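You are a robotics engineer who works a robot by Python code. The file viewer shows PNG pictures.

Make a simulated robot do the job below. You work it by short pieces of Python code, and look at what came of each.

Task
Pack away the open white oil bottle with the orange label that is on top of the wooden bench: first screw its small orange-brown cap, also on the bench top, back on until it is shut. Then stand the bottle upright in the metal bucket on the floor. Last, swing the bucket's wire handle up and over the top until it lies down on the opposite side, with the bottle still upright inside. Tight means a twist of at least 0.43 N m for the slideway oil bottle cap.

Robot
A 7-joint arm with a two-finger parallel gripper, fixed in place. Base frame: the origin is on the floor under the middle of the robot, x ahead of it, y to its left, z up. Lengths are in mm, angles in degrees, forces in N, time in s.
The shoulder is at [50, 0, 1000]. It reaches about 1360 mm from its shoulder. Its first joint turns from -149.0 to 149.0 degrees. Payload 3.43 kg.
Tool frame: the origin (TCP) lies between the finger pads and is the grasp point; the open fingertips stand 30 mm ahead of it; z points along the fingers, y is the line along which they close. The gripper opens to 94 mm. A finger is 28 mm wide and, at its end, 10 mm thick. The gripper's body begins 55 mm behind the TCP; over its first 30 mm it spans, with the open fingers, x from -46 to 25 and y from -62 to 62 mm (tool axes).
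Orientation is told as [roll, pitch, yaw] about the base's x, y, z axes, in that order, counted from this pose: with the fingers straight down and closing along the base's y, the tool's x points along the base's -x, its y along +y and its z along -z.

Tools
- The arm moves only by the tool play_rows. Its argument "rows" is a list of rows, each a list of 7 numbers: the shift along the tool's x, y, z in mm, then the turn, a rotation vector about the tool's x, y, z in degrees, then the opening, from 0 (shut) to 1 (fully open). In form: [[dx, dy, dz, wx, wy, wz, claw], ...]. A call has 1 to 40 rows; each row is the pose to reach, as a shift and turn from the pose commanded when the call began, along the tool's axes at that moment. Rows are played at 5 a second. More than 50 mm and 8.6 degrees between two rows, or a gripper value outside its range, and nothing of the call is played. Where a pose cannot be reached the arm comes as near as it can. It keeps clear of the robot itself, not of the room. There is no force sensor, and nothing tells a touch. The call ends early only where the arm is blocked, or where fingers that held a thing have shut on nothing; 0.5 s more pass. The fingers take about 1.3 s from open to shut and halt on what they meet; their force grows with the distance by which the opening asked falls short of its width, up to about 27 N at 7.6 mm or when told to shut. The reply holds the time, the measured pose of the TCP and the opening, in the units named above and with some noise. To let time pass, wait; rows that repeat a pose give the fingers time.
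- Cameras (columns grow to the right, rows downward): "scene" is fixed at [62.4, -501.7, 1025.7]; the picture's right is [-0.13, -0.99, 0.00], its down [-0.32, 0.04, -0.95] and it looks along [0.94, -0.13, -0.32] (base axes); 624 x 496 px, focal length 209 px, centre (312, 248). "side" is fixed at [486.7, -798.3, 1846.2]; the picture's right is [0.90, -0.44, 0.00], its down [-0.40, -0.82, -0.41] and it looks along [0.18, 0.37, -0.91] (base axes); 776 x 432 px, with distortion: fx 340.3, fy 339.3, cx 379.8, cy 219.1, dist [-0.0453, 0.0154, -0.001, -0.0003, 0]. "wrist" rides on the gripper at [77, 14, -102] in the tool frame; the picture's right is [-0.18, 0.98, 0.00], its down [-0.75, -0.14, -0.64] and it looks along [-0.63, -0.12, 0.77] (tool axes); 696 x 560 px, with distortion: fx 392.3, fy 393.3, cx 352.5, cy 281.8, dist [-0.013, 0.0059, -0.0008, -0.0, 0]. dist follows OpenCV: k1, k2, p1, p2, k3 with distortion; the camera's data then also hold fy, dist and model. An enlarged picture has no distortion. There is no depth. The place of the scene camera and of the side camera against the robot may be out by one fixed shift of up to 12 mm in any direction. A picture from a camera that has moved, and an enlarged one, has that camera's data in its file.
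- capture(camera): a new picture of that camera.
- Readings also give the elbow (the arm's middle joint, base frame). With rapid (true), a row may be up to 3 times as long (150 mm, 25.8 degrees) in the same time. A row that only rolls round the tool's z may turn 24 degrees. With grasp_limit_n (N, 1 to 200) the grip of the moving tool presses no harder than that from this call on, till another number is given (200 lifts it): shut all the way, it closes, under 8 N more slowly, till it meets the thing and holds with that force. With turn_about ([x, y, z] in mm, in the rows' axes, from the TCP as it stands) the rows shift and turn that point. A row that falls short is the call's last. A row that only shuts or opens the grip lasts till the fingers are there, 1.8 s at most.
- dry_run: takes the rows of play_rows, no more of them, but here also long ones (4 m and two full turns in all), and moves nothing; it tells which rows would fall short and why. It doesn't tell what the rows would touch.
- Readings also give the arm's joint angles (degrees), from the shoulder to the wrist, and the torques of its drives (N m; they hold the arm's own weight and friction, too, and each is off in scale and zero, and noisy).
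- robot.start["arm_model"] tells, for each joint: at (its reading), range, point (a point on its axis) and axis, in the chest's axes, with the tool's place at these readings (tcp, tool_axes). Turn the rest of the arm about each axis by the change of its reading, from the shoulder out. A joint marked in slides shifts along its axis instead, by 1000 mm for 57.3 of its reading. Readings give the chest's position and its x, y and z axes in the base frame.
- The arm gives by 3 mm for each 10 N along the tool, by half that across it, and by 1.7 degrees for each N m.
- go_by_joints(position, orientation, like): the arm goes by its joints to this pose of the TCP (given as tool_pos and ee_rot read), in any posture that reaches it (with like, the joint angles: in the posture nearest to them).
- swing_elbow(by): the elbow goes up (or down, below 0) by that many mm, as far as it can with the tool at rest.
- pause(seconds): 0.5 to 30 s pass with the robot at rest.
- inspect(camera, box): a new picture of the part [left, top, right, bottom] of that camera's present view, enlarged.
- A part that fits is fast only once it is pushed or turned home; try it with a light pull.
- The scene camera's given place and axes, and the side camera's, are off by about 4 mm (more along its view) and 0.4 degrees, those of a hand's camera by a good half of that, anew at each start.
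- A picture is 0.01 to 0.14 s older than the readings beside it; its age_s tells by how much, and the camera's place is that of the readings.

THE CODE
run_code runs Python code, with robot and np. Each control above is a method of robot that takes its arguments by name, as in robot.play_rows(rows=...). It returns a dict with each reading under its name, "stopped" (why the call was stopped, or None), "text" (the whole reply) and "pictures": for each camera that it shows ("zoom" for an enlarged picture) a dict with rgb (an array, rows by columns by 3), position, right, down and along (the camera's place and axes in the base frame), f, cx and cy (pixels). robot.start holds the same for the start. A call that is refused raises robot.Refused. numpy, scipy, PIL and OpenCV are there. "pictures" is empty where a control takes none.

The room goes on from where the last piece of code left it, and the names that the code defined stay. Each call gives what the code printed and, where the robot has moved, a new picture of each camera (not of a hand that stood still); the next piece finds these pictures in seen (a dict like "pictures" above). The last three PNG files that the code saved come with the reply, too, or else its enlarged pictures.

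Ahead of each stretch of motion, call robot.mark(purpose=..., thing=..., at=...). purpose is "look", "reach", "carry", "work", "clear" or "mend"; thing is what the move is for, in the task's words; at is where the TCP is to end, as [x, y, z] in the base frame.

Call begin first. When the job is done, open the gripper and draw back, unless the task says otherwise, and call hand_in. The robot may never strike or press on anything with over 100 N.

Request:
begin()

```text
The code runs in /workdir/runs/start0.
clock: 0.0
tool_pos: [978.5, -88.6, 1137.4]
ee_rot: [0.1, 0.0, 0.0]
width: 93.9
joint angles: [5.4, 109.9, 14.1, 14.1, 0.0, -109.9, -5.4]
joint torques: [-0.5, 31.29, 14.39, 10.21, 0.22, 0.21, -0.16]
elbow: [885.7, -79.6, 1300.6]
chest position: [0.6, -0.2, 1000.1]
chest axes: [[1.0, 0.0, 0.0], [0.0, 1.0, 0.0], [0.0, 0.0, 1.0]]
at 0 s; pictures: scene, wrist, side
```

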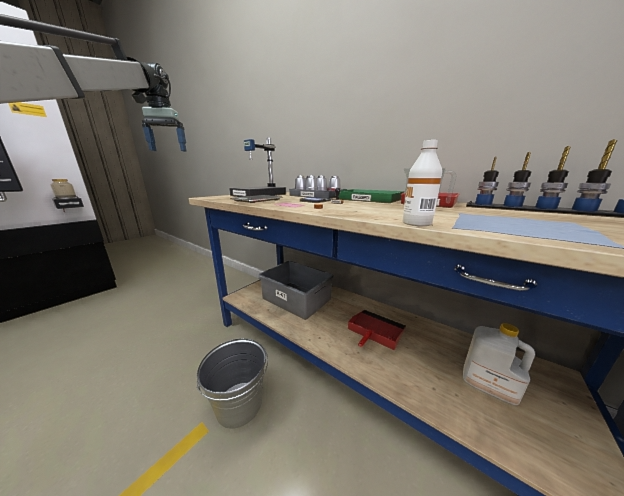

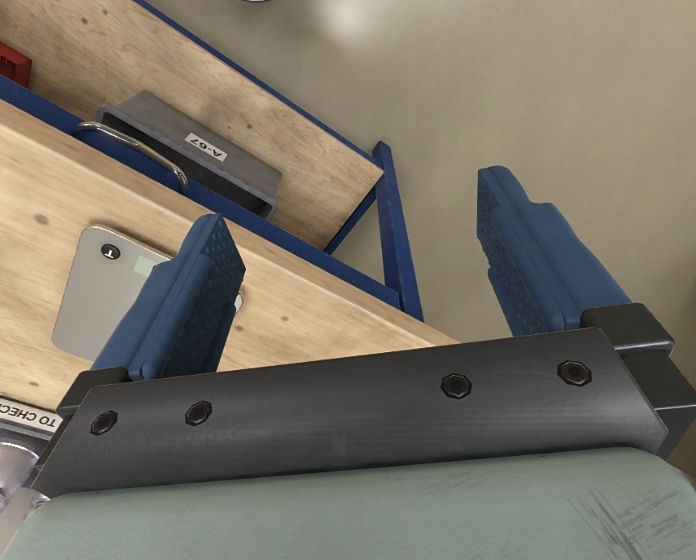

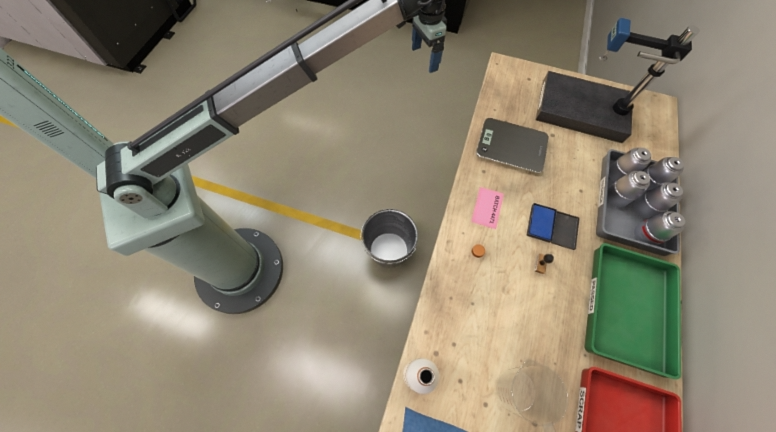

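```python
import json
print(robot.start.keys())
print(robot.start['arm_model'])
print(robot.start['text'])
for k,v in robot.start['pictures'].items():
    print(k,{a:b for a,b in v.items() if a!='rgb'})
from PIL import Image
def zoom(cam,box,name):
    r=robot.inspect(camera=cam,box=box)
    p=r['pictures']['zoom']
    Image.fromarray(p['rgb']).save(name+'.png')
    print(name,p['rgb'].shape,{a:b for a,b in p.items() if a!='rgb'})
    return p
z1=zoom('scene',[385,130,465,235],'z1')
z2=zoom('scene',[185,325,285,435],'z2')
z3=zoom('side',[350,200,430,275],'z3')
```

```text
dict_keys(['stopped', 'text', 'clock', 'tool_pos', 'ee_rot', 'width', 'joint angles', 'joint torques', 'elbow', 'chest position', 'chest axes', 'pictures', 'arm_model'])
{'at': [5.36, 109.86, 14.1, 14.09, 0.0, -109.86, -5.36], 'range': [[-147.0, 147.0], [38.0, 138.0], [0.0, 19.0], [0.0, 19.0], [-164.0, 164.0], [-115.0, 115.0], [-172.0, 172.0]], 'point': [[50.0, 0.0, -130.0], [50.0, 0.0, 0.0], [636.2, -55.0, 212.7], [885.3, -78.4, 303.0], [885.3, -78.4, 303.0], [978.9, -87.2, 337.0], [978.9, -87.2, 272.0]], 'axis': [[0.0, 0.0, -1.0], [-0.0934, -0.9956, 0.0], [0.9364, -0.0879, 0.3397], [0.9364, -0.0879, 0.3397], [0.9364, -0.0879, 0.3397], [-0.0934, -0.9956, 0.0001], [0.0, -0.0001, -1.0]], 'slides': [False, False, True, True, False, False, False], 'tcp': [978.9, -87.2, 137.0], 'tool_axes': [[-1.0, 0.0, 0.0], [0.0, 1.0, -0.0001], [0.0, -0.0001, -1.0]]}
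clock: 0.0
tool_pos: [978.5, -88.6, 1137.4]
ee_rot: [0.1, 0.0, 0.0]
width: 93.9
joint angles: [5.4, 109.9, 14.1, 14.1, 0.0, -109.9, -5.4]
joint torques: [-0.5, 31.29, 14.39, 10.21, 0.22, 0.21, -0.16]
elbow: [885.7, -79.6, 1300.6]
chest position: [0.6, -0.2, 1000.1]
chest axes: [[1.0, 0.0, 0.0], [0.0, 1.0, 0.0], [0.0, 0.0, 1.0]]
scene {'position': array([  62.4, -501.7, 1025.7]), 'right': array([-0.1337, -0.991 ,  0.    ]), 'down': array([-0.3206,  0.0432, -0.9462]), 'along': array([ 0.9377, -0.1265, -0.3235]), 'f': 209.1, 'cx': 312.0, 'cy': 248.0, 'age_s': 0.116}
wrist {'position': array([ 901.7,  -72.3, 1238.5]), 'right': array([ 1.833e-01,  9.830e-01, -1.000e-04]), 'down': array([ 0.7545, -0.1406,  0.6411]), 'along': array([ 0.6302, -0.1176, -0.7675]), 'f': 392.3, 'cx': 352.5, 'cy': 281.8, 'fy': 393.3, 'dist': array([-0.013 ,  0.0059, -0.0008, -0.    ,  0.    ]), 'model': 'radial', 'age_s': 0.033}
side {'position': array([ 486.7, -798.3, 1846.2]), 'right': array([ 0.9001, -0.4356,  0.    ]), 'down': array([-0.3981, -0.8226, -0.406 ]), 'along': array([ 0.1768,  0.3654, -0.9139]), 'f': 340.3, 'cx': 379.8, 'cy': 219.1, 'fy': 339.3, 'dist': array([-0.0453,  0.0154, -0.001 , -0.0003,  0.    ]), 'model': 'radial', 'age_s': 0.107}
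z1 (496, 624, 3) {'position': array([  62.4, -501.7, 1025.7]), 'right': array([-0.1337, -0.991 ,  0.    ]), 'down': array([-0.3206,  0.0432, -0.9462]), 'along': array([ 0.9377, -0.1265, -0.3235]), 'f': 987.8, 'cx': -221.8, 'cy': 557.4, 'age_s': 0.116}
z2 (496, 624, 3) {'position': array([  62.4, -501.7, 1025.7]), 'right': array([-0.1337, -0.991 ,  0.    ]), 'down': array([-0.3206,  0.0432, -0.9462]), 'along': array([ 0.9377, -0.1265, -0.3235]), 'f': 942.9, 'cx': 659.2, 'cy': -347.2, 'age_s': 0.116}
z3 (436, 776, 3) {'position': array([ 486.7, -798.3, 1846.2]), 'right': array([ 0.9001, -0.4356,  0.    ]), 'down': array([-0.3981, -0.8226, -0.406 ]), 'along': array([ 0.1768,  0.3654, -0.9139]), 'f': 1967.6, 'cx': 328.5, 'cy': 110.8, 'age_s': 0.107}
at 0 s; pictures: z1.png, z2.png, z3.png
```

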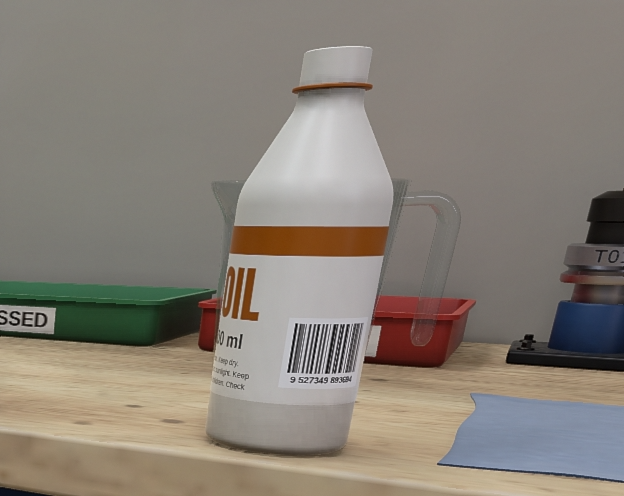

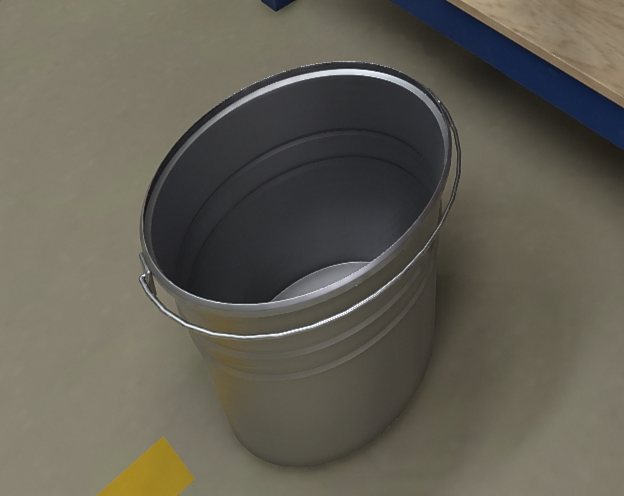

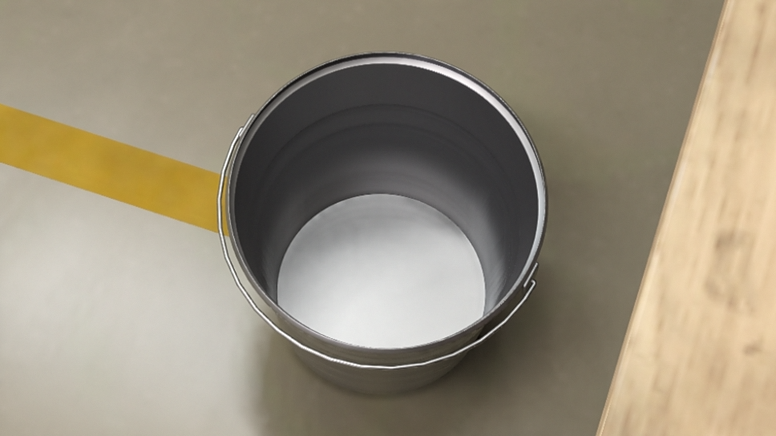

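```python
z4=zoom('scene',[298,190,338,222],'z4')
z5=zoom('side',[448,232,510,268],'z5')
z6=zoom('side',[385,352,460,398],'z6')
```

```text
z4 (496, 624, 3) {'position': array([  62.4, -501.7, 1025.7]), 'right': array([-0.1337, -0.991 ,  0.    ]), 'down': array([-0.3206,  0.0432, -0.9462]), 'along': array([ 0.9377, -0.1265, -0.3235]), 'f': 3241.2, 'cx': 219.0, 'cy': 899.0, 'age_s': 0.116}
z5 (436, 776, 3) {'position': array([ 486.7, -798.3, 1846.2]), 'right': array([ 0.9001, -0.4356,  0.    ]), 'down': array([-0.3981, -0.8226, -0.406 ]), 'along': array([ 0.1768,  0.3654, -0.9139]), 'f': 4059.0, 'cx': -802.5, 'cy': -154.6, 'age_s': 0.107}
z6 (436, 776, 3) {'position': array([ 486.7, -798.3, 1846.2]), 'right': array([ 0.9001, -0.4356,  0.    ]), 'down': array([-0.3981, -0.8226, -0.406 ]), 'along': array([ 0.1768,  0.3654, -0.9139]), 'f': 3092.9, 'cx': -6.4, 'cy': -1220.9, 'age_s': 0.107}
at 0 s; pictures: z4.png, z5.png, z6.png
```

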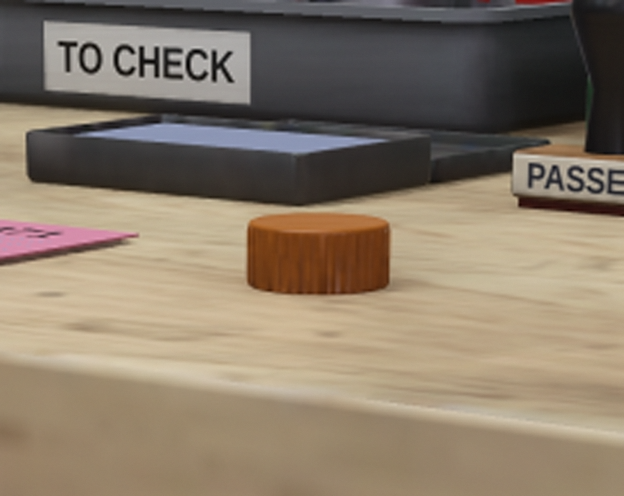

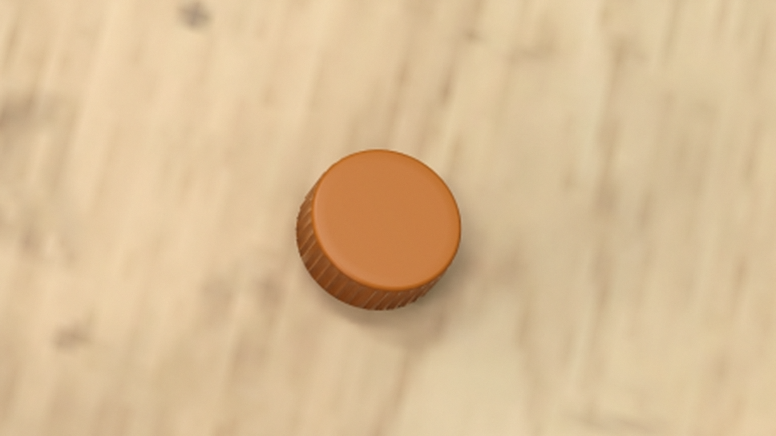

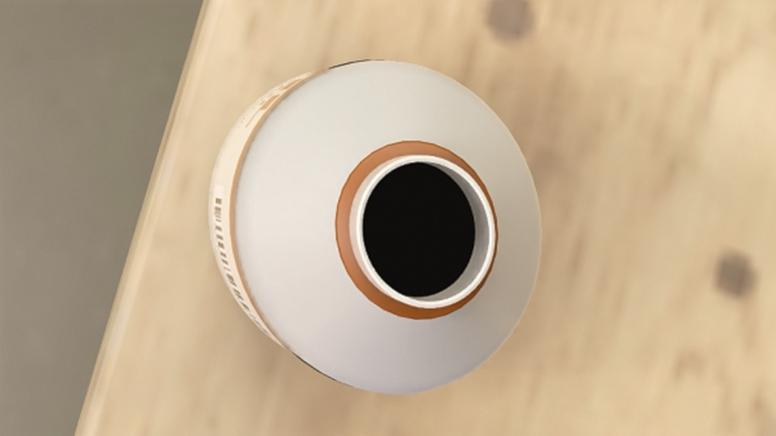

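```python
import cv2
from scipy.spatial.transform import Rotation as Rot
from scipy.optimize import least_squares
np.set_printoptions(precision=2,suppress=True,linewidth=150)
def ray(p,u,v):
    fy=p.get('fy',p['f'])
    if 'dist' in p:
        K=np.array([[p['f'],0,p['cx']],[0,fy,p['cy']],[0,0,1.]])
        x,y=cv2.undistortPoints(np.array([[[u,v]]],float),K,np.array(p['dist'],float))[0,0]
    else:
        x,y=(u-p['cx'])/p['f'],(v-p['cy'])/fy
    d=np.array(p['right'])*x+np.array(p['down'])*y+np.array(p['along'])
    return np.array(p['position'],float),d/np.linalg.norm(d)
def proj(p,X):
    X=np.atleast_2d(X)-np.array(p['position'])
    z=X@np.array(p['along']);x=X@np.array(p['right'])/z;y=X@np.array(p['down'])/z
    if 'dist' in p:
        k1,k2,p1,p2,k3=p['dist'];r2=x*x+y*y;s=1+k1*r2+k2*r2**2+k3*r2**3
        x,y=x*s+2*p1*x*y+p2*(r2+2*x*x),y*s+p1*(r2+2*y*y)+2*p2*x*y
    return np.c_[x*p['f']+p['cx'],y*p.get('fy',p['f'])+p['cy']]
def tri(*rs):
    A=np.zeros((3,3));b=np.zeros(3)
    for o,d in rs:
        M=np.eye(3)-np.outer(d,d);A+=M;b+=M@o
    X=np.linalg.solve(A,b)
    return X,[float(np.linalg.norm(np.cross(X-o,d))) for o,d in rs]
def atz(p,u,v,z):
    o,d=ray(p,u,v);return o+d*(z-o[2])/d[2]
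print('cap top',tri(ray(z4,318.5,223),ray(z5,387,220)))
print('mouth',tri(ray(z1,338,49),ray(z6,426,232)))
print('bucket rim',tri(ray(z2,297,186),ray(z3,388,200)))
print('piv L',tri(ray(z2,146,277),ray(z3,243,130)))
print('piv R',tri(ray(z2,438,100),ray(z3,533,283)))
```

```text
cap top (array([ 879.52, -639.16,  922.14]), [1.9696414907345632, 1.9696414907344648])
mouth (array([ 565.22, -851.71, 1105.92]), [1.8102780632355315, 1.810278063235732])
bucket rim (array([ 809.37, -248.01,  230.32]), [4.203025325826908, 4.2030253258269425])
piv L (array([ 720.5 , -139.12,  242.16]), [1.4466992451872265, 1.446699245187264])
piv R (array([ 883.66, -377.48,  248.22]), [3.107644405034971, 3.107644405034843])
at 0 s; pictures: none, as the robot has not moved
```

```python
def circfit(P):
    P=np.array(P)[:,:2];A=np.c_[2*P,np.ones(len(P))];s=np.linalg.lstsq(A,(P**2).sum(1),rcond=None)[0]
    r=np.sqrt(s[2]+s[0]**2+s[1]**2);return s[:2],r,np.std(np.linalg.norm(P-s[:2],axis=1))
print('cap',circfit([atz(z5,u,v,922) for u,v in [(313,210),(378,150),(461,230),(395,290),(432,168),(340,270)]]))
print('mouth',circfit([atz(z6,u,v,1106) for u,v in [(356,230),(420,155),(496,235),(430,308)]]))
print('ring',circfit([atz(z6,u,v,1090) for u,v in [(335,225),(410,141),(498,235),(420,319)]]))
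print('shoulder',circfit([atz(z6,u,v,1025) for u,v in [(236,220),(380,60),(541,235),(400,393)]]))
def zat(p,u,v,xy):
    o,d=ray(p,u,v);t=((np.array(xy)-o[:2])@d[:2])/(d[:2]@d[:2]);X=o+t*d
    return X,np.cross(np.r_[d[:2]/np.linalg.norm(d[:2]),0],np.r_[X[:2]-xy,0])[2]
B=np.array([565.2,-851.7])
for uv in [(304,52),(372,48),(300,84),(368,81),(292,91),(372,86),(298,97),(364,95),(240,195),(393,190),(233,227),(390,227),(207,432),(347,444)]:
    print(uv,zat(z1,*uv,B))
C=np.array([879.5,-639.2])
for uv in [(247,224),(390,224),(247,284),(389,284)]: print(uv,zat(z4,*uv,C))
S=robot.start['pictures']['side']
print('edge',[atz(S,u,v,905) for u,v in [(491,53),(381,431),(436,243),(679,97)]])
z7=zoom('scene',[190,365,275,410],'z7')
z8=zoom('side',[355,225,425,270],'z8')
z9=zoom('side',[380,0,480,80],'z9')
```

```text
cap (array([ 879.08, -640.97]), np.float64(17.715299899480744), np.float64(0.16090822401808366))
mouth (array([ 564.29, -852.98]), np.float64(15.079606370985864), np.float64(0.06882597401700352))
ring (array([ 564.24, -852.94]), np.float64(17.93185623086277), np.float64(0.08439330254189024))
shoulder (array([ 565.43, -853.58]), np.float64(36.46756568383907), np.float64(0.17024422502735417))
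(304, 52) (array([ 574.44, -837.62, 1105.5 ]), np.float64(16.836147168836696))
(372, 48) (array([ 557.57, -862.18, 1105.32]), np.float64(-12.968572058946904))
(300, 84) (array([ 574.2 , -838.  , 1090.87]), np.float64(16.397581369237777))
(368, 81) (array([ 557.1, -862.8, 1090.6]), np.float64(-13.737653363185306))
(292, 91) (array([ 575.86, -835.28, 1087.78]), np.float64(19.575920691739277))
(372, 86) (array([ 555.81, -864.48, 1088.23]), np.float64(-15.85756983729265))
(298, 97) (array([ 574.2 , -838.  , 1084.85]), np.float64(16.38937448533286))
(364, 95) (array([ 557.51, -862.26, 1084.33]), np.float64(-13.062056204434512))
(240, 195) (array([ 584.44, -820.16, 1038.13]), np.float64(36.94606347211894))
(393, 190) (array([ 544.78, -877.88, 1039.78]), np.float64(-33.203806953732204))
(233, 227) (array([ 585.01, -819.09, 1021.97]), np.float64(38.1549552911473))
(390, 227) (array([ 543.63, -879.2 , 1022.19]), np.float64(-34.94744291927876))
(207, 432) (array([ 584.28, -820.47,  910.38]), np.float64(36.59403459873446))
(347, 444) (array([ 544.17, -878.58,  910.36]), np.float64(-34.125052856335685))
(247, 224) (array([ 882.34, -619.43,  922.36]), np.float64(19.97417520464393))
(390, 224) (array([ 876.53, -654.97,  922.49]), np.float64(-16.05106176162257))
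(247, 284) (array([ 882.33, -619.47,  907.35]), np.float64(19.931508000726673))
(389, 284) (array([ 876.53, -654.98,  907.49]), np.float64(-16.054381490034782))
edge [array([1374.79,   32.4 ,  905.  ]), array([ 428.11, -926.15,  905.  ]), array([ 783.88, -563.37,  905.  ]), array([1890.56, -459.58,  905.  ])]
z7 (496, 624, 3) {'position': array([  62.4, -501.7, 1025.7]), 'right': array([-0.13, -0.99,  0.  ]), 'down': array([-0.32,  0.04, -0.95]), 'along': array([ 0.94, -0.13, -0.32]), 'f': 1535.1, 'cx': 895.6, 'cy': -776.1, 'age_s': 0.116}
z8 (436, 776, 3) {'position': array([ 486.7, -798.3, 1846.2]), 'right': array([ 0.9 , -0.44,  0.  ]), 'down': array([-0.4 , -0.82, -0.41]), 'along': array([ 0.18,  0.37, -0.91]), 'f': 3279.3, 'cx': 288.9, 'cy': -56.8, 'age_s': 0.107}
z9 (436, 776, 3) {'position': array([ 486.7, -798.3, 1846.2]), 'right': array([ 0.9 , -0.44,  0.  ]), 'down': array([-0.4 , -0.82, -0.41]), 'along': array([ 0.18,  0.37, -0.91]), 'f': 1782.3, 'cx': 119.8, 'cy': 1171.2, 'age_s': 0.107}
at 0 s; pictures: z7.png, z8.png, z9.png
```

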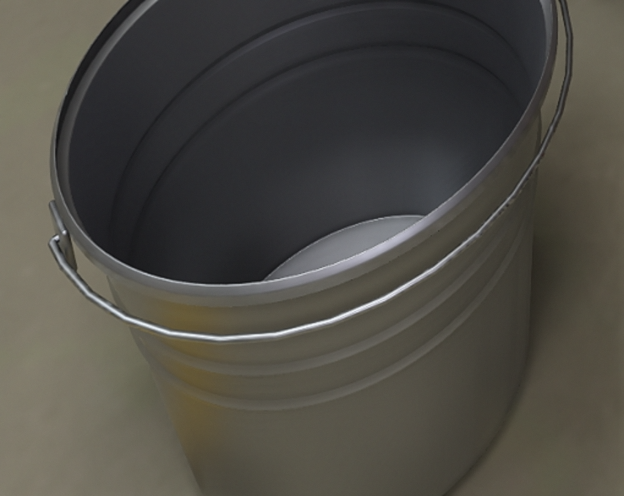

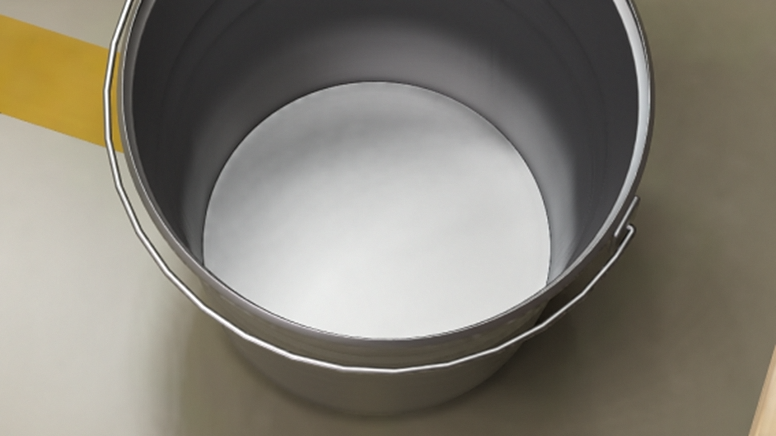

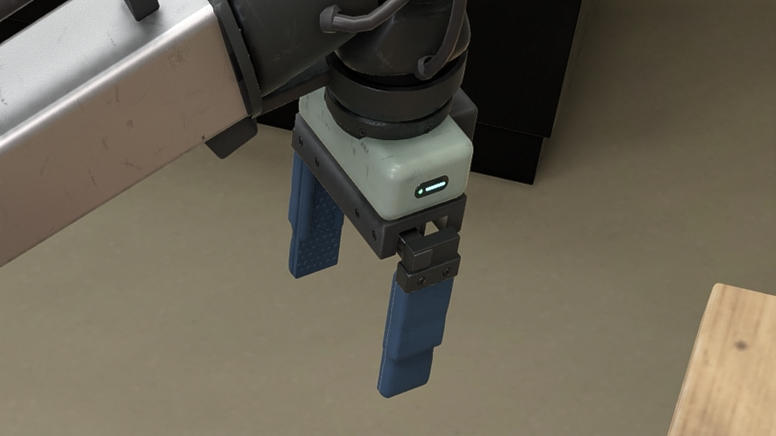

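```python
R0=np.diag([-1.,1,-1])
def Rof(rpy): return Rot.from_euler('xyz',rpy,degrees=True).as_matrix()@R0
def rpyof(R): return Rot.from_matrix(R@R0.T).as_euler('xyz',degrees=True)
def draw(p,pts,name,col=(255,0,0),lines=None,scale=1):
    im=np.ascontiguousarray(p['rgb']).copy()
    if scale!=1: im=cv2.resize(im,None,fx=scale,fy=scale,interpolation=cv2.INTER_CUBIC)
    if pts is not None and len(pts):
        for u,v in proj(p,np.array(pts))*scale: cv2.circle(im,(int(round(u)),int(round(v))),2,col,-1)
    for L in lines or []:
        cv2.polylines(im,[np.round(proj(p,np.array(L))*scale*16).astype(np.int32)],False,(0,255,0),1,cv2.LINE_AA,4)
    Image.fromarray(im).save(name+'.png')
def tips(pos,R,w):
    return [[pos+R@np.array([x,s*y,30]) for x,y in [(-14,w/2),(14,w/2),(14,w/2+10),(-14,w/2+10),(-14,w/2)]] for s in (1,-1)]
za=zoom('scene',[130,105,200,160],'za')
P=np.array(robot.start['tool_pos']);R=Rof(robot.start['ee_rot'])
draw(za,None,'za',lines=tips(P,R,94));draw(z9,None,'z9',lines=tips(P,R,94));draw(robot.start['pictures']['wrist'],None,'zw',lines=tips(P,R,94))
for i in range(6):
    r=robot.capture(camera='wrist');print({k:v for k,v in r.items() if k not in('pictures','text')})
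```

```text
za (496, 624, 3) {'position': array([  62.4, -501.7, 1025.7]), 'right': array([-0.13, -0.99,  0.  ]), 'down': array([-0.32,  0.04, -0.95]), 'along': array([ 0.94, -0.13, -0.32]), 'f': 1864.1, 'cx': 1622.4, 'cy': 1277.6, 'age_s': 0.116}
{'stopped': None, 'taken': ''}
{'stopped': None, 'taken': ''}
{'stopped': None, 'taken': ''}
{'stopped': None, 'taken': ''}
{'stopped': None, 'taken': ''}
{'stopped': None, 'taken': ''}
at 0 s; pictures: za.png, z9.png, zw.png
```

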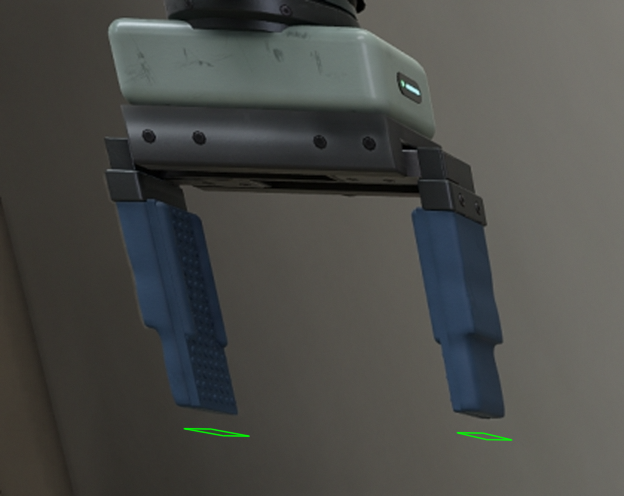

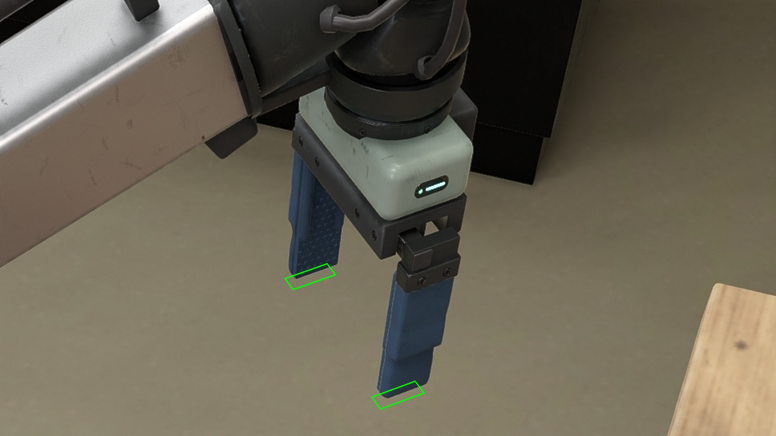

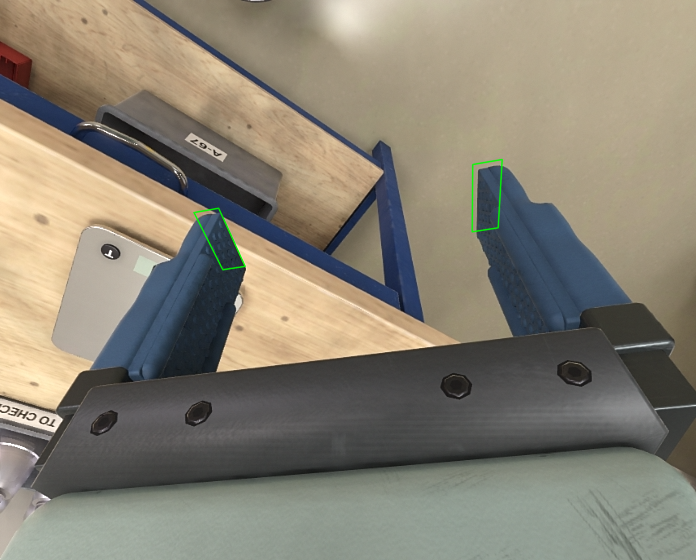

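```python
print(tri(ray(za,207,410),ray(z9,312,268)),tri(ray(za,478,414),ray(z9,403,386)))
cmdP=np.array([978.7,-88.0,1137.2]);cmdR=Rof([0,0,0]);cmdC=1.0
LOG=[]
def mkrows(poses):
    rows=[]
    for P,R,c in poses:
        rows.append([*map(float,cmdR.T@(P-cmdP)),*map(float,Rot.from_matrix(cmdR.T@R).as_rotvec(degrees=True)),float(c)])
    return rows
def show(r):
    print('t',r['clock'],'stopped',r['stopped'],'pos',r['tool_pos'],'rot',r['ee_rot'],'w',r['width']);print('   q',r['joint angles'],'tau',r['joint torques'])
def play(poses,**kw):
    global cmdP,cmdR,cmdC,last
    r=robot.play_rows(rows=mkrows(poses),**kw)
    cmdP,cmdR,cmdC=np.array(poses[-1][0],float),poses[-1][1],poses[-1][2]
    last=r;LOG.append((cmdP.copy(),cmdR.copy(),r));show(r);print('   cmd',cmdP,rpyof(cmdR))
    if r['stopped']: print(r['text'])
    return r
def timed(fn,vmax=42,wmax=7.5,ramp=3):
    # fn(s)->(P,R,c), s in 0..1; sample with a smooth speed profile
    ss=np.linspace(0,1,401);Q=[fn(s) for s in ss]
    d=[max(np.linalg.norm(b[0]-a[0])/vmax,np.degrees(Rot.from_matrix(a[1].T@b[1]).magnitude())/wmax,1e-9) for a,b in zip(Q,Q[1:])]
    cum=np.r_[0,np.cumsum(d)];n=1
    while True:
        w=np.array([min(1,(i+1)/(ramp+1),(n-i)/(ramp+1)) for i in range(n)])
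        if w.sum()>=cum[-1]:break
        n+=1
    return [fn(float(np.interp(t,cum,ss))) for t in np.cumsum(w)/w.sum()*cum[-1]]
def sm(s,a=0,b=1):
    s=np.clip((s-a)/(b-a),0,1);return s*s*(3-2*s)
def bez(pts,s):
    pts=[np.array(p,float) for p in pts]
    while len(pts)>1: pts=[a+(b-a)*s for a,b in zip(pts,pts[1:])]
    return pts[0]
def path(P,R=None,c=None,via=(),rw=None,cw=(0,1),**kw):
    P0,Ra,c0=cmdP.copy(),cmdR.copy(),cmdC
    R=Ra if R is None else R;c=c0 if c is None else c
    rv=Rot.from_matrix(Ra.T@R).as_rotvec()
    return timed(lambda s:(bez([P0,*via,P],s),Ra@Rot.from_rotvec(rv*(s if rw is None else sm(s,*rw))).as_matrix(),c0+(c-c0)*sm(s,*cw)),**kw)
ps=path([879,-641,990],Rof([0,0,108]),0.66,via=[[900,-560,1110]])
print(len(ps),robot.dry_run(rows=mkrows(ps))['text'])
robot.mark(purpose='reach',thing='orange-brown cap',at=[879,-641,930])
r=play(ps)
```

```text
(array([ 977.73,  -36.73, 1114.81]), [1.7047210436218658, 1.7047210436222757]) (array([ 979.29, -140.9 , 1114.93]), [1.781847431639022, 1.7818474316391584])
20 every row is in reach
t 4.5 stopped None pos [879.1, -638.8, 989.7] rot [0.0, -0.2, 107.9] w 64.2
   q [37.7, 100.3, 16.2, 16.2, 0.1, -100.4, -145.5] tau [-1.46, 36.87, 8.44, 6.61, 0.19, 0.27, -0.14]
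   cmd [ 879. -641.  990.] [  0.   0. 108.]
at 4 s; pictures: scene, wrist, side
```

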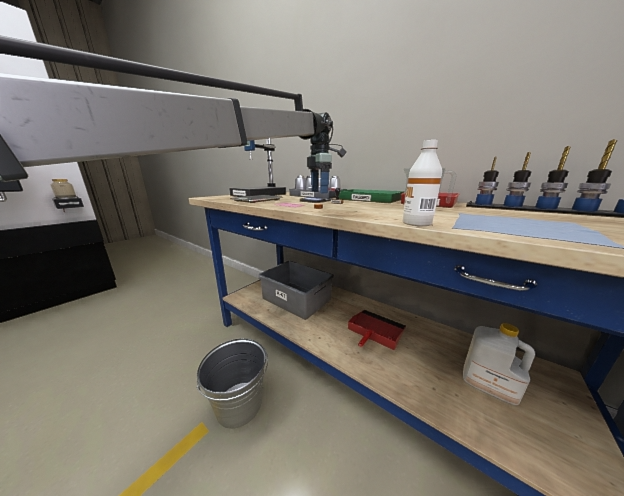

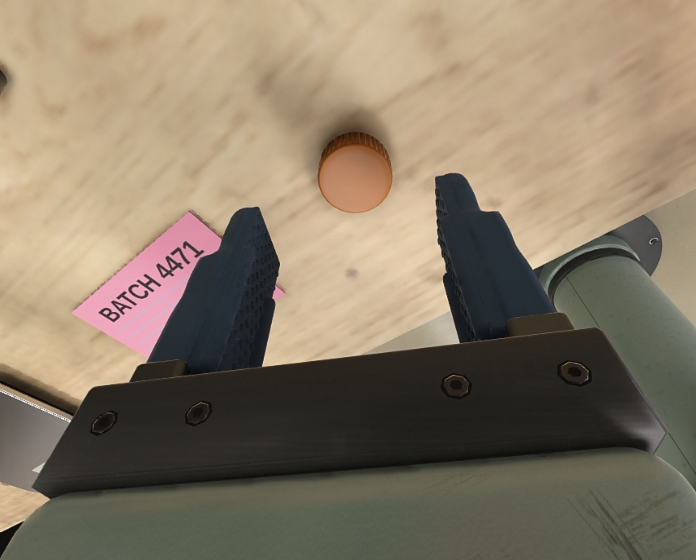

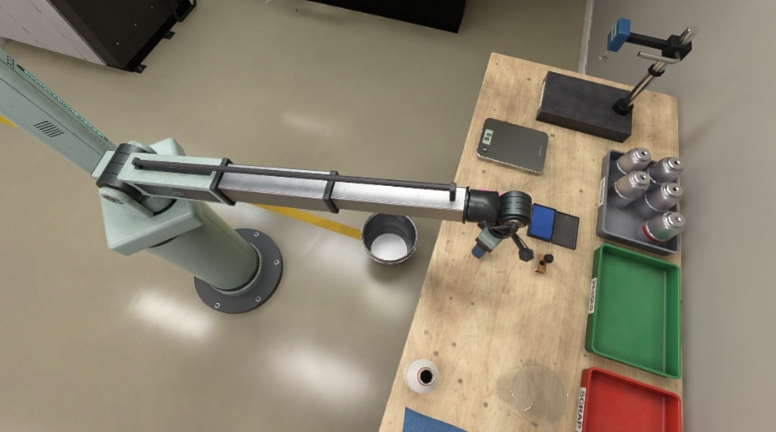

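```python
w1=zoom('wrist',[295,120,415,225],'w1')
s1=zoom('scene',[296,176,344,214],'s1')
s2=zoom('side',[450,215,540,270],'s2')
P=np.array(last['tool_pos']);R=Rof(last['ee_rot'])
draw(s1,None,'s1',lines=tips(P+[0,0,7.5],R,64.2))
draw(s2,None,'s2',lines=tips(P+[0,0,7.5],R,64.2))
```

```text
w1 (562, 696, 3) {'position': array([ 888.9, -717.6, 1091. ]), 'right': array([-0.99, -0.12, -0.  ]), 'down': array([-0.1 ,  0.76,  0.64]), 'along': array([-0.08,  0.64, -0.77]), 'f': 2100.5, 'cx': 334.3, 'cy': 865.3, 'age_s': 0.038}
s1 (496, 624, 3) {'position': array([  62.4, -501.7, 1025.7]), 'right': array([-0.13, -0.99,  0.  ]), 'down': array([-0.32,  0.04, -0.95]), 'along': array([ 0.94, -0.13, -0.32]), 'f': 2718.5, 'cx': 208.0, 'cy': 937.0, 'age_s': 0.088}
s2 (436, 776, 3) {'position': array([ 486.7, -798.3, 1846.2]), 'right': array([ 0.9 , -0.44,  0.  ]), 'down': array([-0.4 , -0.82, -0.41]), 'along': array([ 0.18,  0.37, -0.91]), 'f': 2658.4, 'cx': -519.6, 'cy': 31.9, 'age_s': 0.079}
at 4 s; pictures: w1.png, s1.png, s2.png
```

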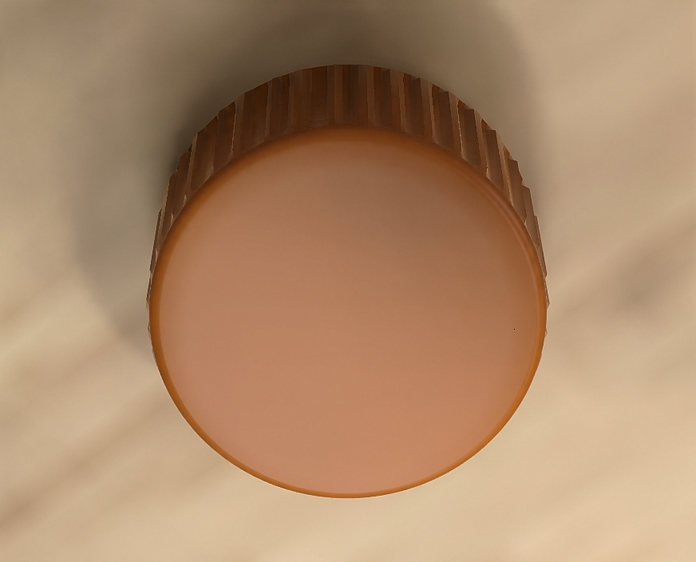

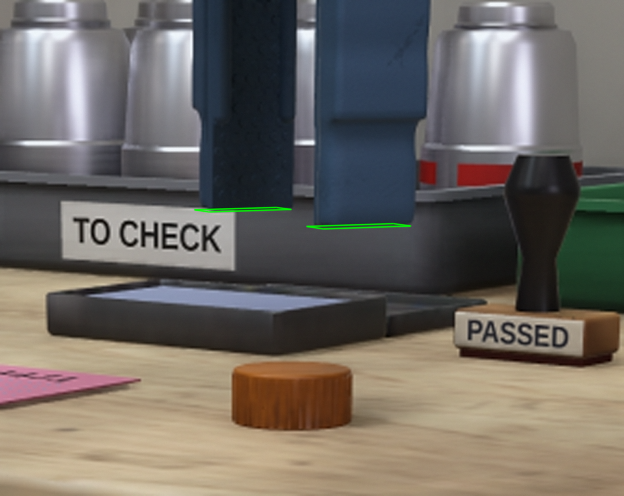

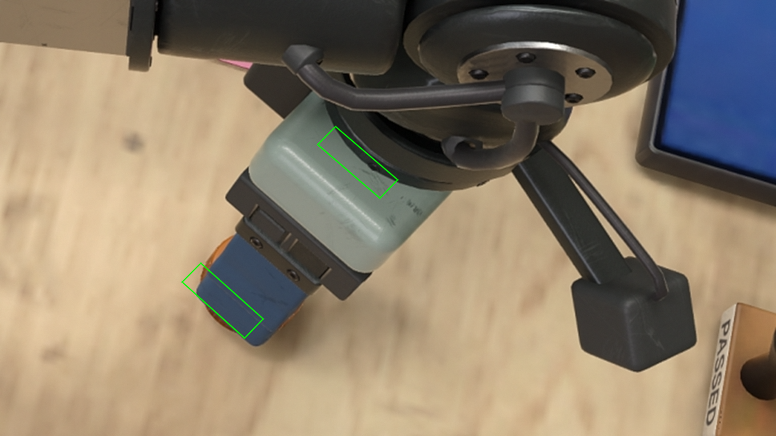

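```python
for z in (912,914,916):
    print(z,circfit([atz(w1,u,v,z) for u,v in [(150,322),(347,126),(546,322),(350,498)]]))
# fingertips in side view vs. predicted
print(atz(s2,225,321,967.2), P+R@np.array([0,42,30]))
print(zat(s1,366,226,(P+R@np.array([0,37,30]))[:2]), zat(s1,247,209,(P+R@np.array([0,-37,30]))[:2]), zat(s1,292,372,P[:2]))
# FK
am=robot.start['arm_model']
def fk(q):
    T=np.eye(4)
    for i in range(7):
        a=np.array(am['axis'][i]);a=a/np.linalg.norm(a);p=np.array(am['point'][i]);d=q[i]-am['at'][i];M=np.eye(4)
        if am['slides'][i]: M[:3,3]=a*d*1000/57.296
        else:
            M[:3,:3]=Rot.from_rotvec(a*np.radians(d)).as_matrix();M[:3,3]=p-M[:3,:3]@p
        T=T@M
    return T[:3,:3]@am['tcp']+T[:3,3]+[0,0,1000],T[:3,:3]@np.array(am['tool_axes']).T
print(fk(last['joint angles'])[0],last['chest position'])
```

```text
912 (array([ 877.03, -632.82]), np.float64(18.148980868398414), np.float64(0.04453106624952521))
914 (array([ 877.16, -633.76]), np.float64(17.946198959269896), np.float64(0.04403351243667508))
916 (array([ 877.3 , -634.71]), np.float64(17.743417050119568), np.float64(0.04353595862385346))
[ 840.5  -657.07  967.2 ] [ 839.1  -651.61  959.7 ]
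(array([ 843.44, -652.24,  967.12]), np.float64(-2.205192837429812)) (array([ 914.08, -628.65,  967.25]), np.float64(-1.3382879574103532)) (array([ 879.34, -637.37,  922.1 ]), np.float64(1.453625070840403))
[ 879.32 -640.63  990.51] [0.6, -0.2, 1000.1]
at 4 s; pictures: none, as the robot has not moved
```

```python
robot.mark(purpose='reach',thing='orange-brown cap',at=[877.5,-637,932])
ps=path([877.5,-637.2,932],None,0.55,via=[[877.5,-637.2,965]],vmax=25)
ps.append((ps[-1][0],ps[-1][1],0.0))
r=play(ps)
s1=zoom('scene',[296,182,344,220],'s1')
w1=zoom('wrist',[265,160,445,310],'w1')
```

```text
t 7.0 stopped None pos [878.0, -635.4, 932.0] rot [0.0, -0.2, 107.9] w 34.3
   q [37.5, 97.2, 15.8, 15.8, 0.1, -97.3, -145.3] tau [-1.07, 35.12, 5.54, 4.07, 0.19, 0.17, -0.24]
   cmd [ 877.5 -637.2  932. ] [  0.   0. 108.]
s1 (496, 624, 3) {'position': array([  62.4, -501.7, 1025.7]), 'right': array([-0.13, -0.99,  0.  ]), 'down': array([-0.32,  0.04, -0.95]), 'along': array([ 0.94, -0.13, -0.32]), 'f': 2718.5, 'cx': 208.0, 'cy': 859.0, 'age_s': 0.108}
w1 (562, 696, 3) {'position': array([ 888.2, -711.7, 1033.3]), 'right': array([-0.99, -0.13, -0.  ]), 'down': array([-0.1 ,  0.76,  0.64]), 'along': array([-0.08,  0.64, -0.76]), 'f': 1472.4, 'cx': 338.4, 'cy': 456.2, 'age_s': 0.024}
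at 7 s; pictures: scene, wrist, side, s1.png, w1.png
```

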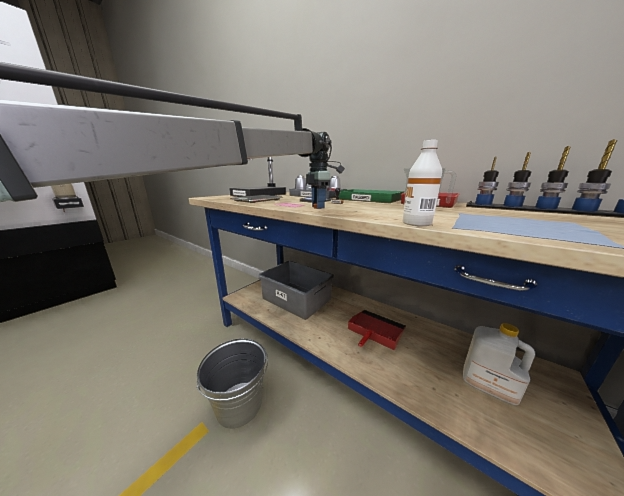

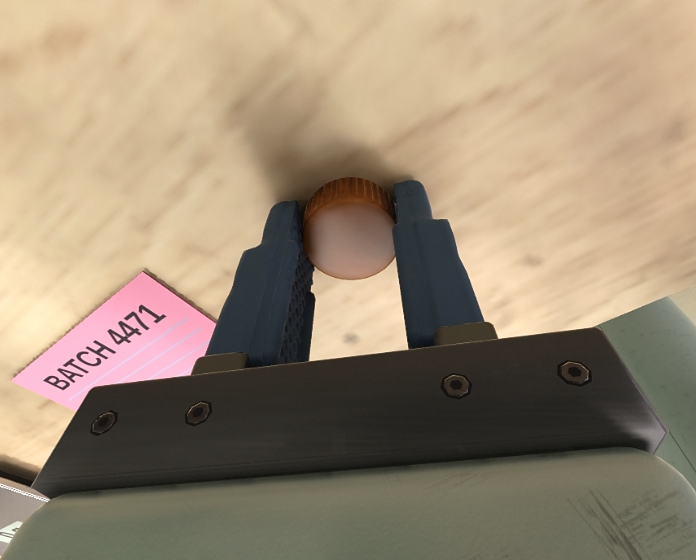

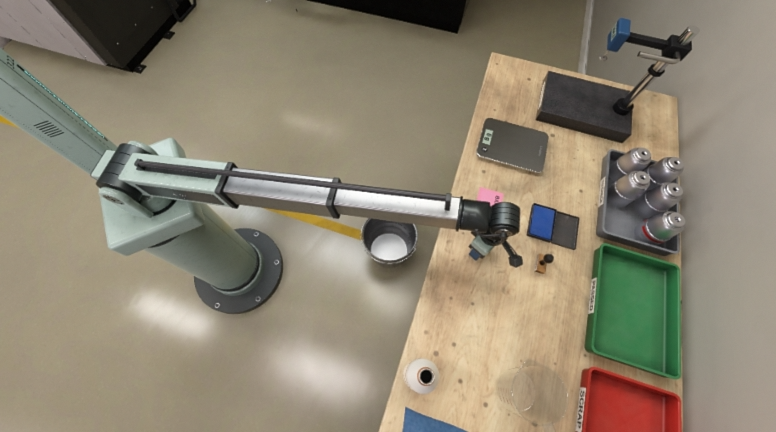

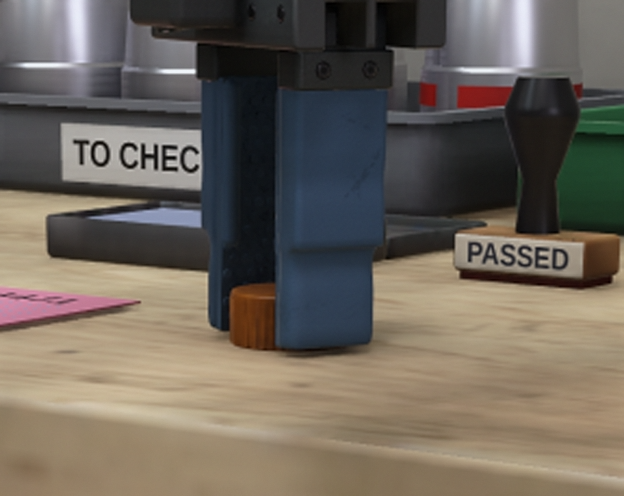

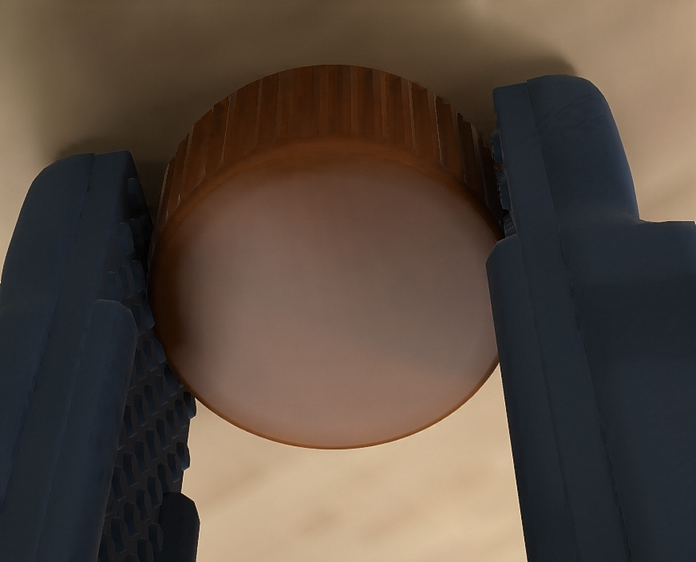

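```python
P=np.array(last['tool_pos']);R=Rof(last['ee_rot'])
c,rr,_=circfit([atz(w1,u,v,914.5) for u,v in [(149,290),(330,136),(335,449),(196,398),(498,365),(490,222)]])
print('cap in tool',R.T@(np.r_[c,914.5]-P),rr)
print('machine corner',atz(S,140,72,0),atz(S,460,33,0))
robot.mark(purpose='carry',thing='orange-brown cap',at=[563,-849.5,1125])
ps=path([563,-849.5,1162],Rof([0,0,108]),0.0,via=[[877.5,-637.2,1120],[800,-690,1230],[590,-832,1200]])
print(len(ps),robot.dry_run(rows=mkrows(ps))['text'])
r=play(ps)
s1=zoom('scene',[400,105,464,160],'s1')
w1=zoom('wrist',[265,130,445,300],'w1')
s2=zoom('side',[385,340,480,410],'s2')
```

```text
cap in tool [-3.78 -2.05 17.51] 17.934540112991815
machine corner [-257.72 1827.83   -0.  ] [2131.29 1128.49    0.  ]
16 every row is in reach
t 10.6 stopped None pos [561.9, -849.8, 1162.6] rot [0.0, -0.2, 107.9] w 34.3
   q [58.9, 110.1, 16.0, 16.0, 0.1, -110.2, -166.7] tau [-1.31, 34.77, 14.28, 10.79, -0.05, 0.38, -0.25]
   cmd [ 563.  -849.5 1162. ] [  0.   0. 108.]
s1 (496, 624, 3) {'position': array([  62.4, -501.7, 1025.7]), 'right': array([-0.13, -0.99,  0.  ]), 'down': array([-0.32,  0.04, -0.95]), 'along': array([ 0.94, -0.13, -0.32]), 'f': 1885.8, 'cx': -770.2, 'cy': 1289.6, 'age_s': 0.072}
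w1 (562, 696, 3) {'position': array([ 572. , -926.8, 1263.9]), 'right': array([-0.99, -0.13, -0.  ]), 'down': array([-0.1 ,  0.76,  0.64]), 'along': array([-0.08,  0.64, -0.77]), 'f': 1298.4, 'cx': 339.7, 'cy': 501.6, 'age_s': 0.021}
s2 (436, 776, 3) {'position': array([ 486.7, -798.3, 1846.2]), 'right': array([ 0.9 , -0.44,  0.  ]), 'down': array([-0.4 , -0.82, -0.41]), 'along': array([ 0.18,  0.37, -0.91]), 'f': 2034.3, 'cx': 67.2, 'cy': -729.7, 'age_s': 0.062}
at 11 s; pictures: scene, wrist, side, s1.png, w1.png, s2.png
```

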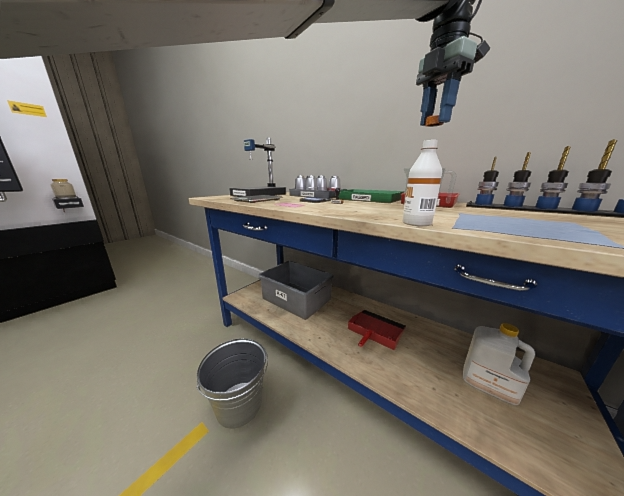

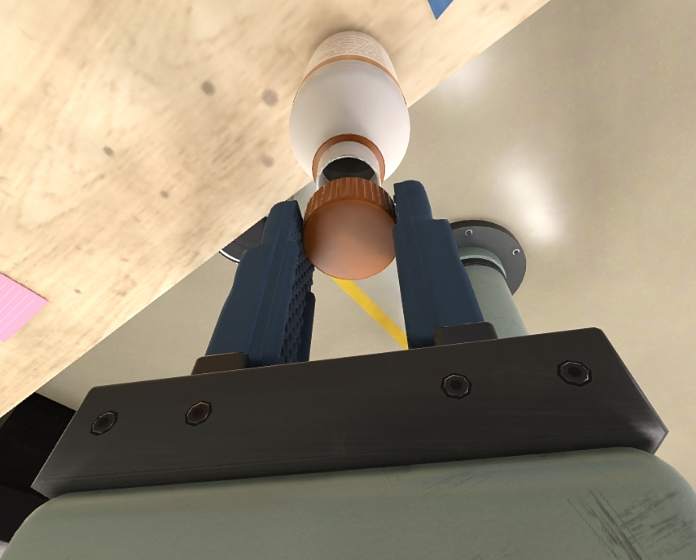

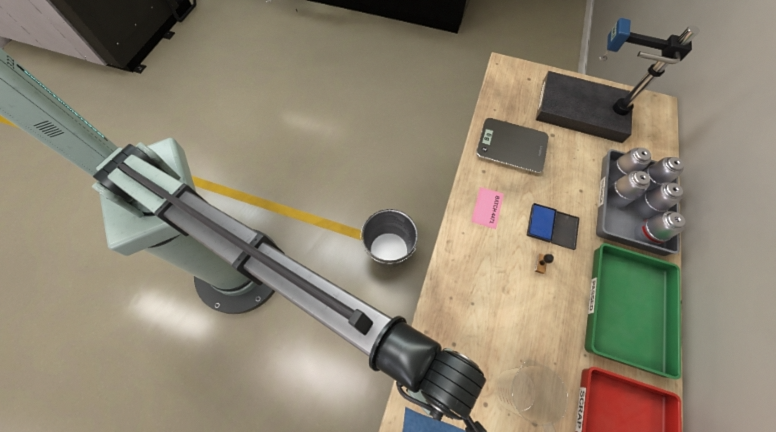

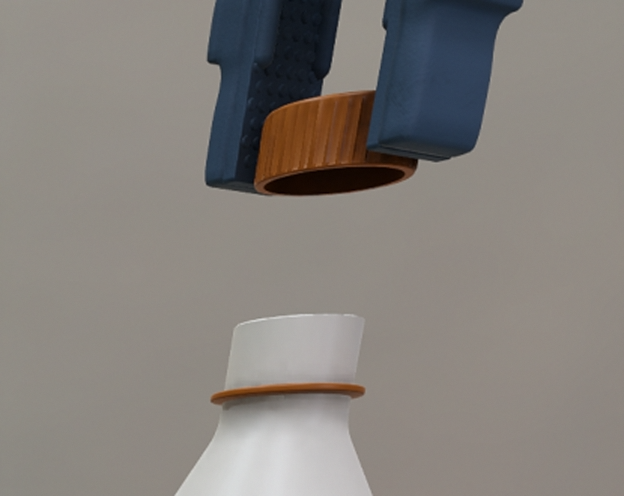

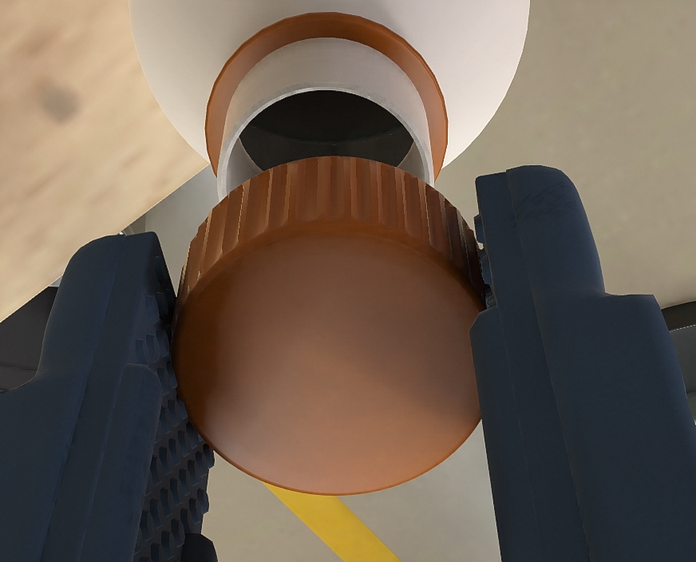

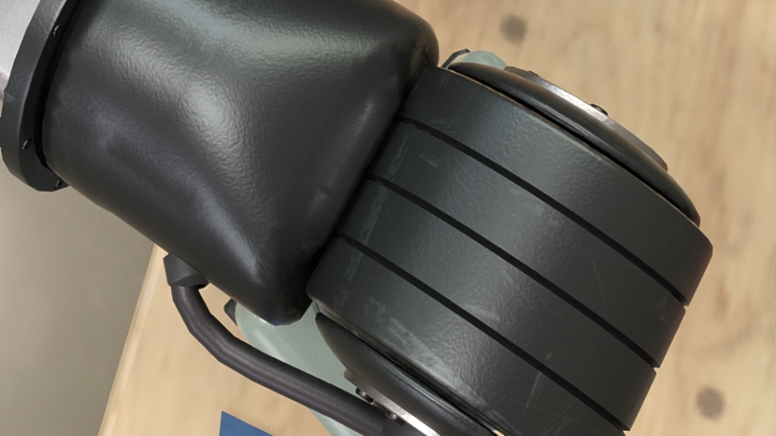

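```python
P=np.array(last['tool_pos']);R=Rof(last['ee_rot'])
print('fk',fk(last['joint angles'])[0],rpyof(fk(last['joint angles'])[1]))
print(zat(s1,335.5,176,B),zat(s1,299.5,322,B),zat(s1,289,395,B))
w2=zoom('wrist',[300,120,400,200],'w2')
s3=zoom('scene',[414,108,452,136],'s3')
for zm in (1097.7,1098.7,1099.7):
    c,rr,e=circfit([atz(w1,u,v,zm) for u,v in [(218,190),(229,144),(270,100),(325,85),(385,102),(422,142),(434,185)]])
    print('mouth',c,rr,e,R.T@(np.r_[c,zm]-P))
c,rr,e=circfit([atz(w1,u,v,P[2]-32.5) for u,v in [(328,156),(270,168),(220,202),(400,170),(450,205),(190,250)]])
print('cap bottom',c,rr,e,R.T@(np.r_[c,P[2]-32.5]-P))
```

```text
fk [ 563.47 -850.71 1163.76] [ -0.06  -0.12 107.83]
(array([ 564.5 , -852.7 , 1138.34]), np.float64(-1.2225463264887613)) (array([ 566.04, -850.49, 1105.19]), np.float64(1.4702016746060922)) (array([ 565.83, -850.79, 1087.9 ]), np.float64(1.1075159614972407))
w2 (562, 696, 3) {'position': array([ 572. , -926.8, 1263.9]), 'right': array([-0.99, -0.13, -0.  ]), 'down': array([-0.1 ,  0.76,  0.64]), 'along': array([-0.08,  0.64, -0.77]), 'f': 2726.7, 'cx': 365.5, 'cy': 1126.2, 'age_s': 0.021}
s3 (496, 624, 3) {'position': array([  62.4, -501.7, 1025.7]), 'right': array([-0.13, -0.99,  0.  ]), 'down': array([-0.32,  0.04, -0.95]), 'along': array([ 0.94, -0.13, -0.32]), 'f': 3345.8, 'cx': -1624.0, 'cy': 2264.0, 'age_s': 0.072}
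mouth [ 563.51 -844.05] 14.957797078686935 0.08771082390948515 [-4.75 -3.3  64.92]
mouth [ 563.56 -844.55] 14.867798299624287 0.08718308128666634 [-4.26 -3.19 63.92]
mouth [ 563.61 -845.05] 14.777799520593865 0.08665533866387524 [-3.78 -3.09 62.91]
cap bottom [ 562.67 -846.81] 17.656516456647264 0.025088430680523743 [-2.5  -1.65 32.51]
at 11 s; pictures: w2.png, s3.png
```

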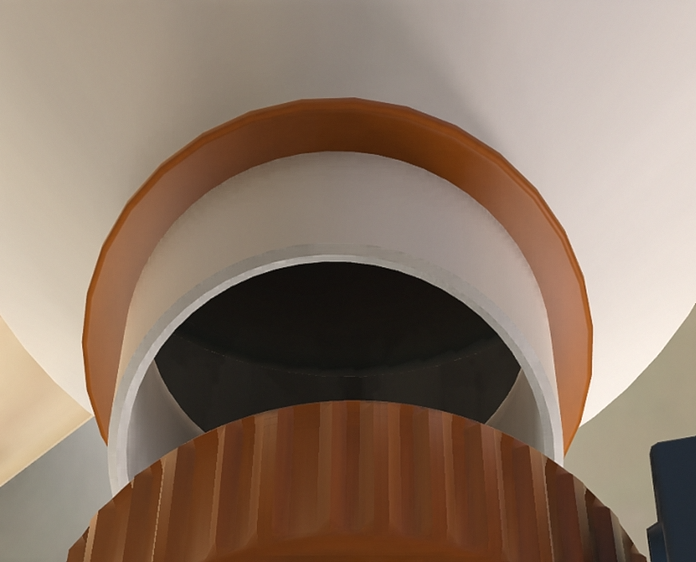

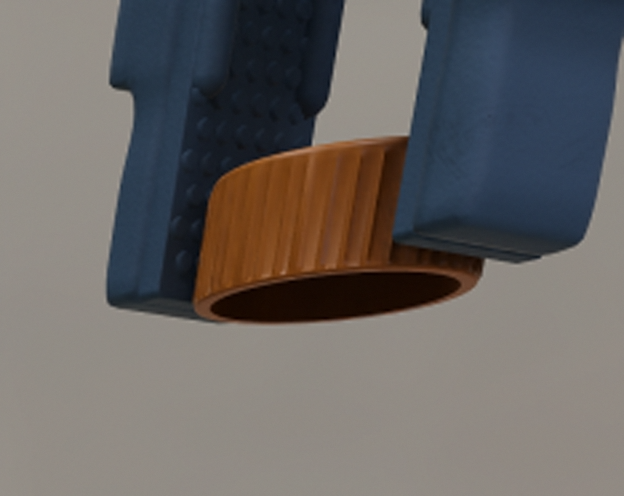

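```python
def circ(c,r,z,n=73): 
    a=np.linspace(0,2*np.pi,n);return np.c_[c[0]+r*np.cos(a),c[1]+r*np.sin(a),np.full(n,z)]
def res(x):
    T=P+np.array([0.57*x[0],0.82*x[0],x[1]])
    a=proj(s3,[T+R@[-13,-x[2],29],T+R@[13,x[2],29]])
    return np.r_[a[0,0]-106,a[1,0]-586,(proj(s3,[T+R@[-13,17.5,30]])[0,1]-242)]
s=least_squares(res,[0,8,27]);print(s.x,s.fun)
T=P+np.array([0.57*s.x[0],0.82*s.x[0],s.x[1]])
print('near inner corner',proj(s3,[T+R@[-13,17.5,30],T+R@[-13,-17.5,30],T+R@[13,-17.5,10]]))
def res2(x):
    L=proj(s3,T+circ([x[0],0],x[1],x[2],721)@R.T)
    return [L[:,0].min()-194,L[:,0].max()-483,L[:,1].max()-323]
s2_=least_squares(res2,[0,17.7,32]);print(s2_.x)
x=s2_.x
draw(s3,None,'s3',lines=tips(T,R,35)+[T+circ([x[0],0],x[1],x[2])@R.T,T+circ([x[0],0],x[1],x[2]-16.5)@R.T])
```

```text
[-0.51  6.14 27.3 ] [-0. -0.  0.]
near inner corner [[392.15 242.  ]
 [163.8  296.05]
 [309.17 159.31]]
[ 0.6  17.99 31.77]
at 11 s; pictures: s3.png
```

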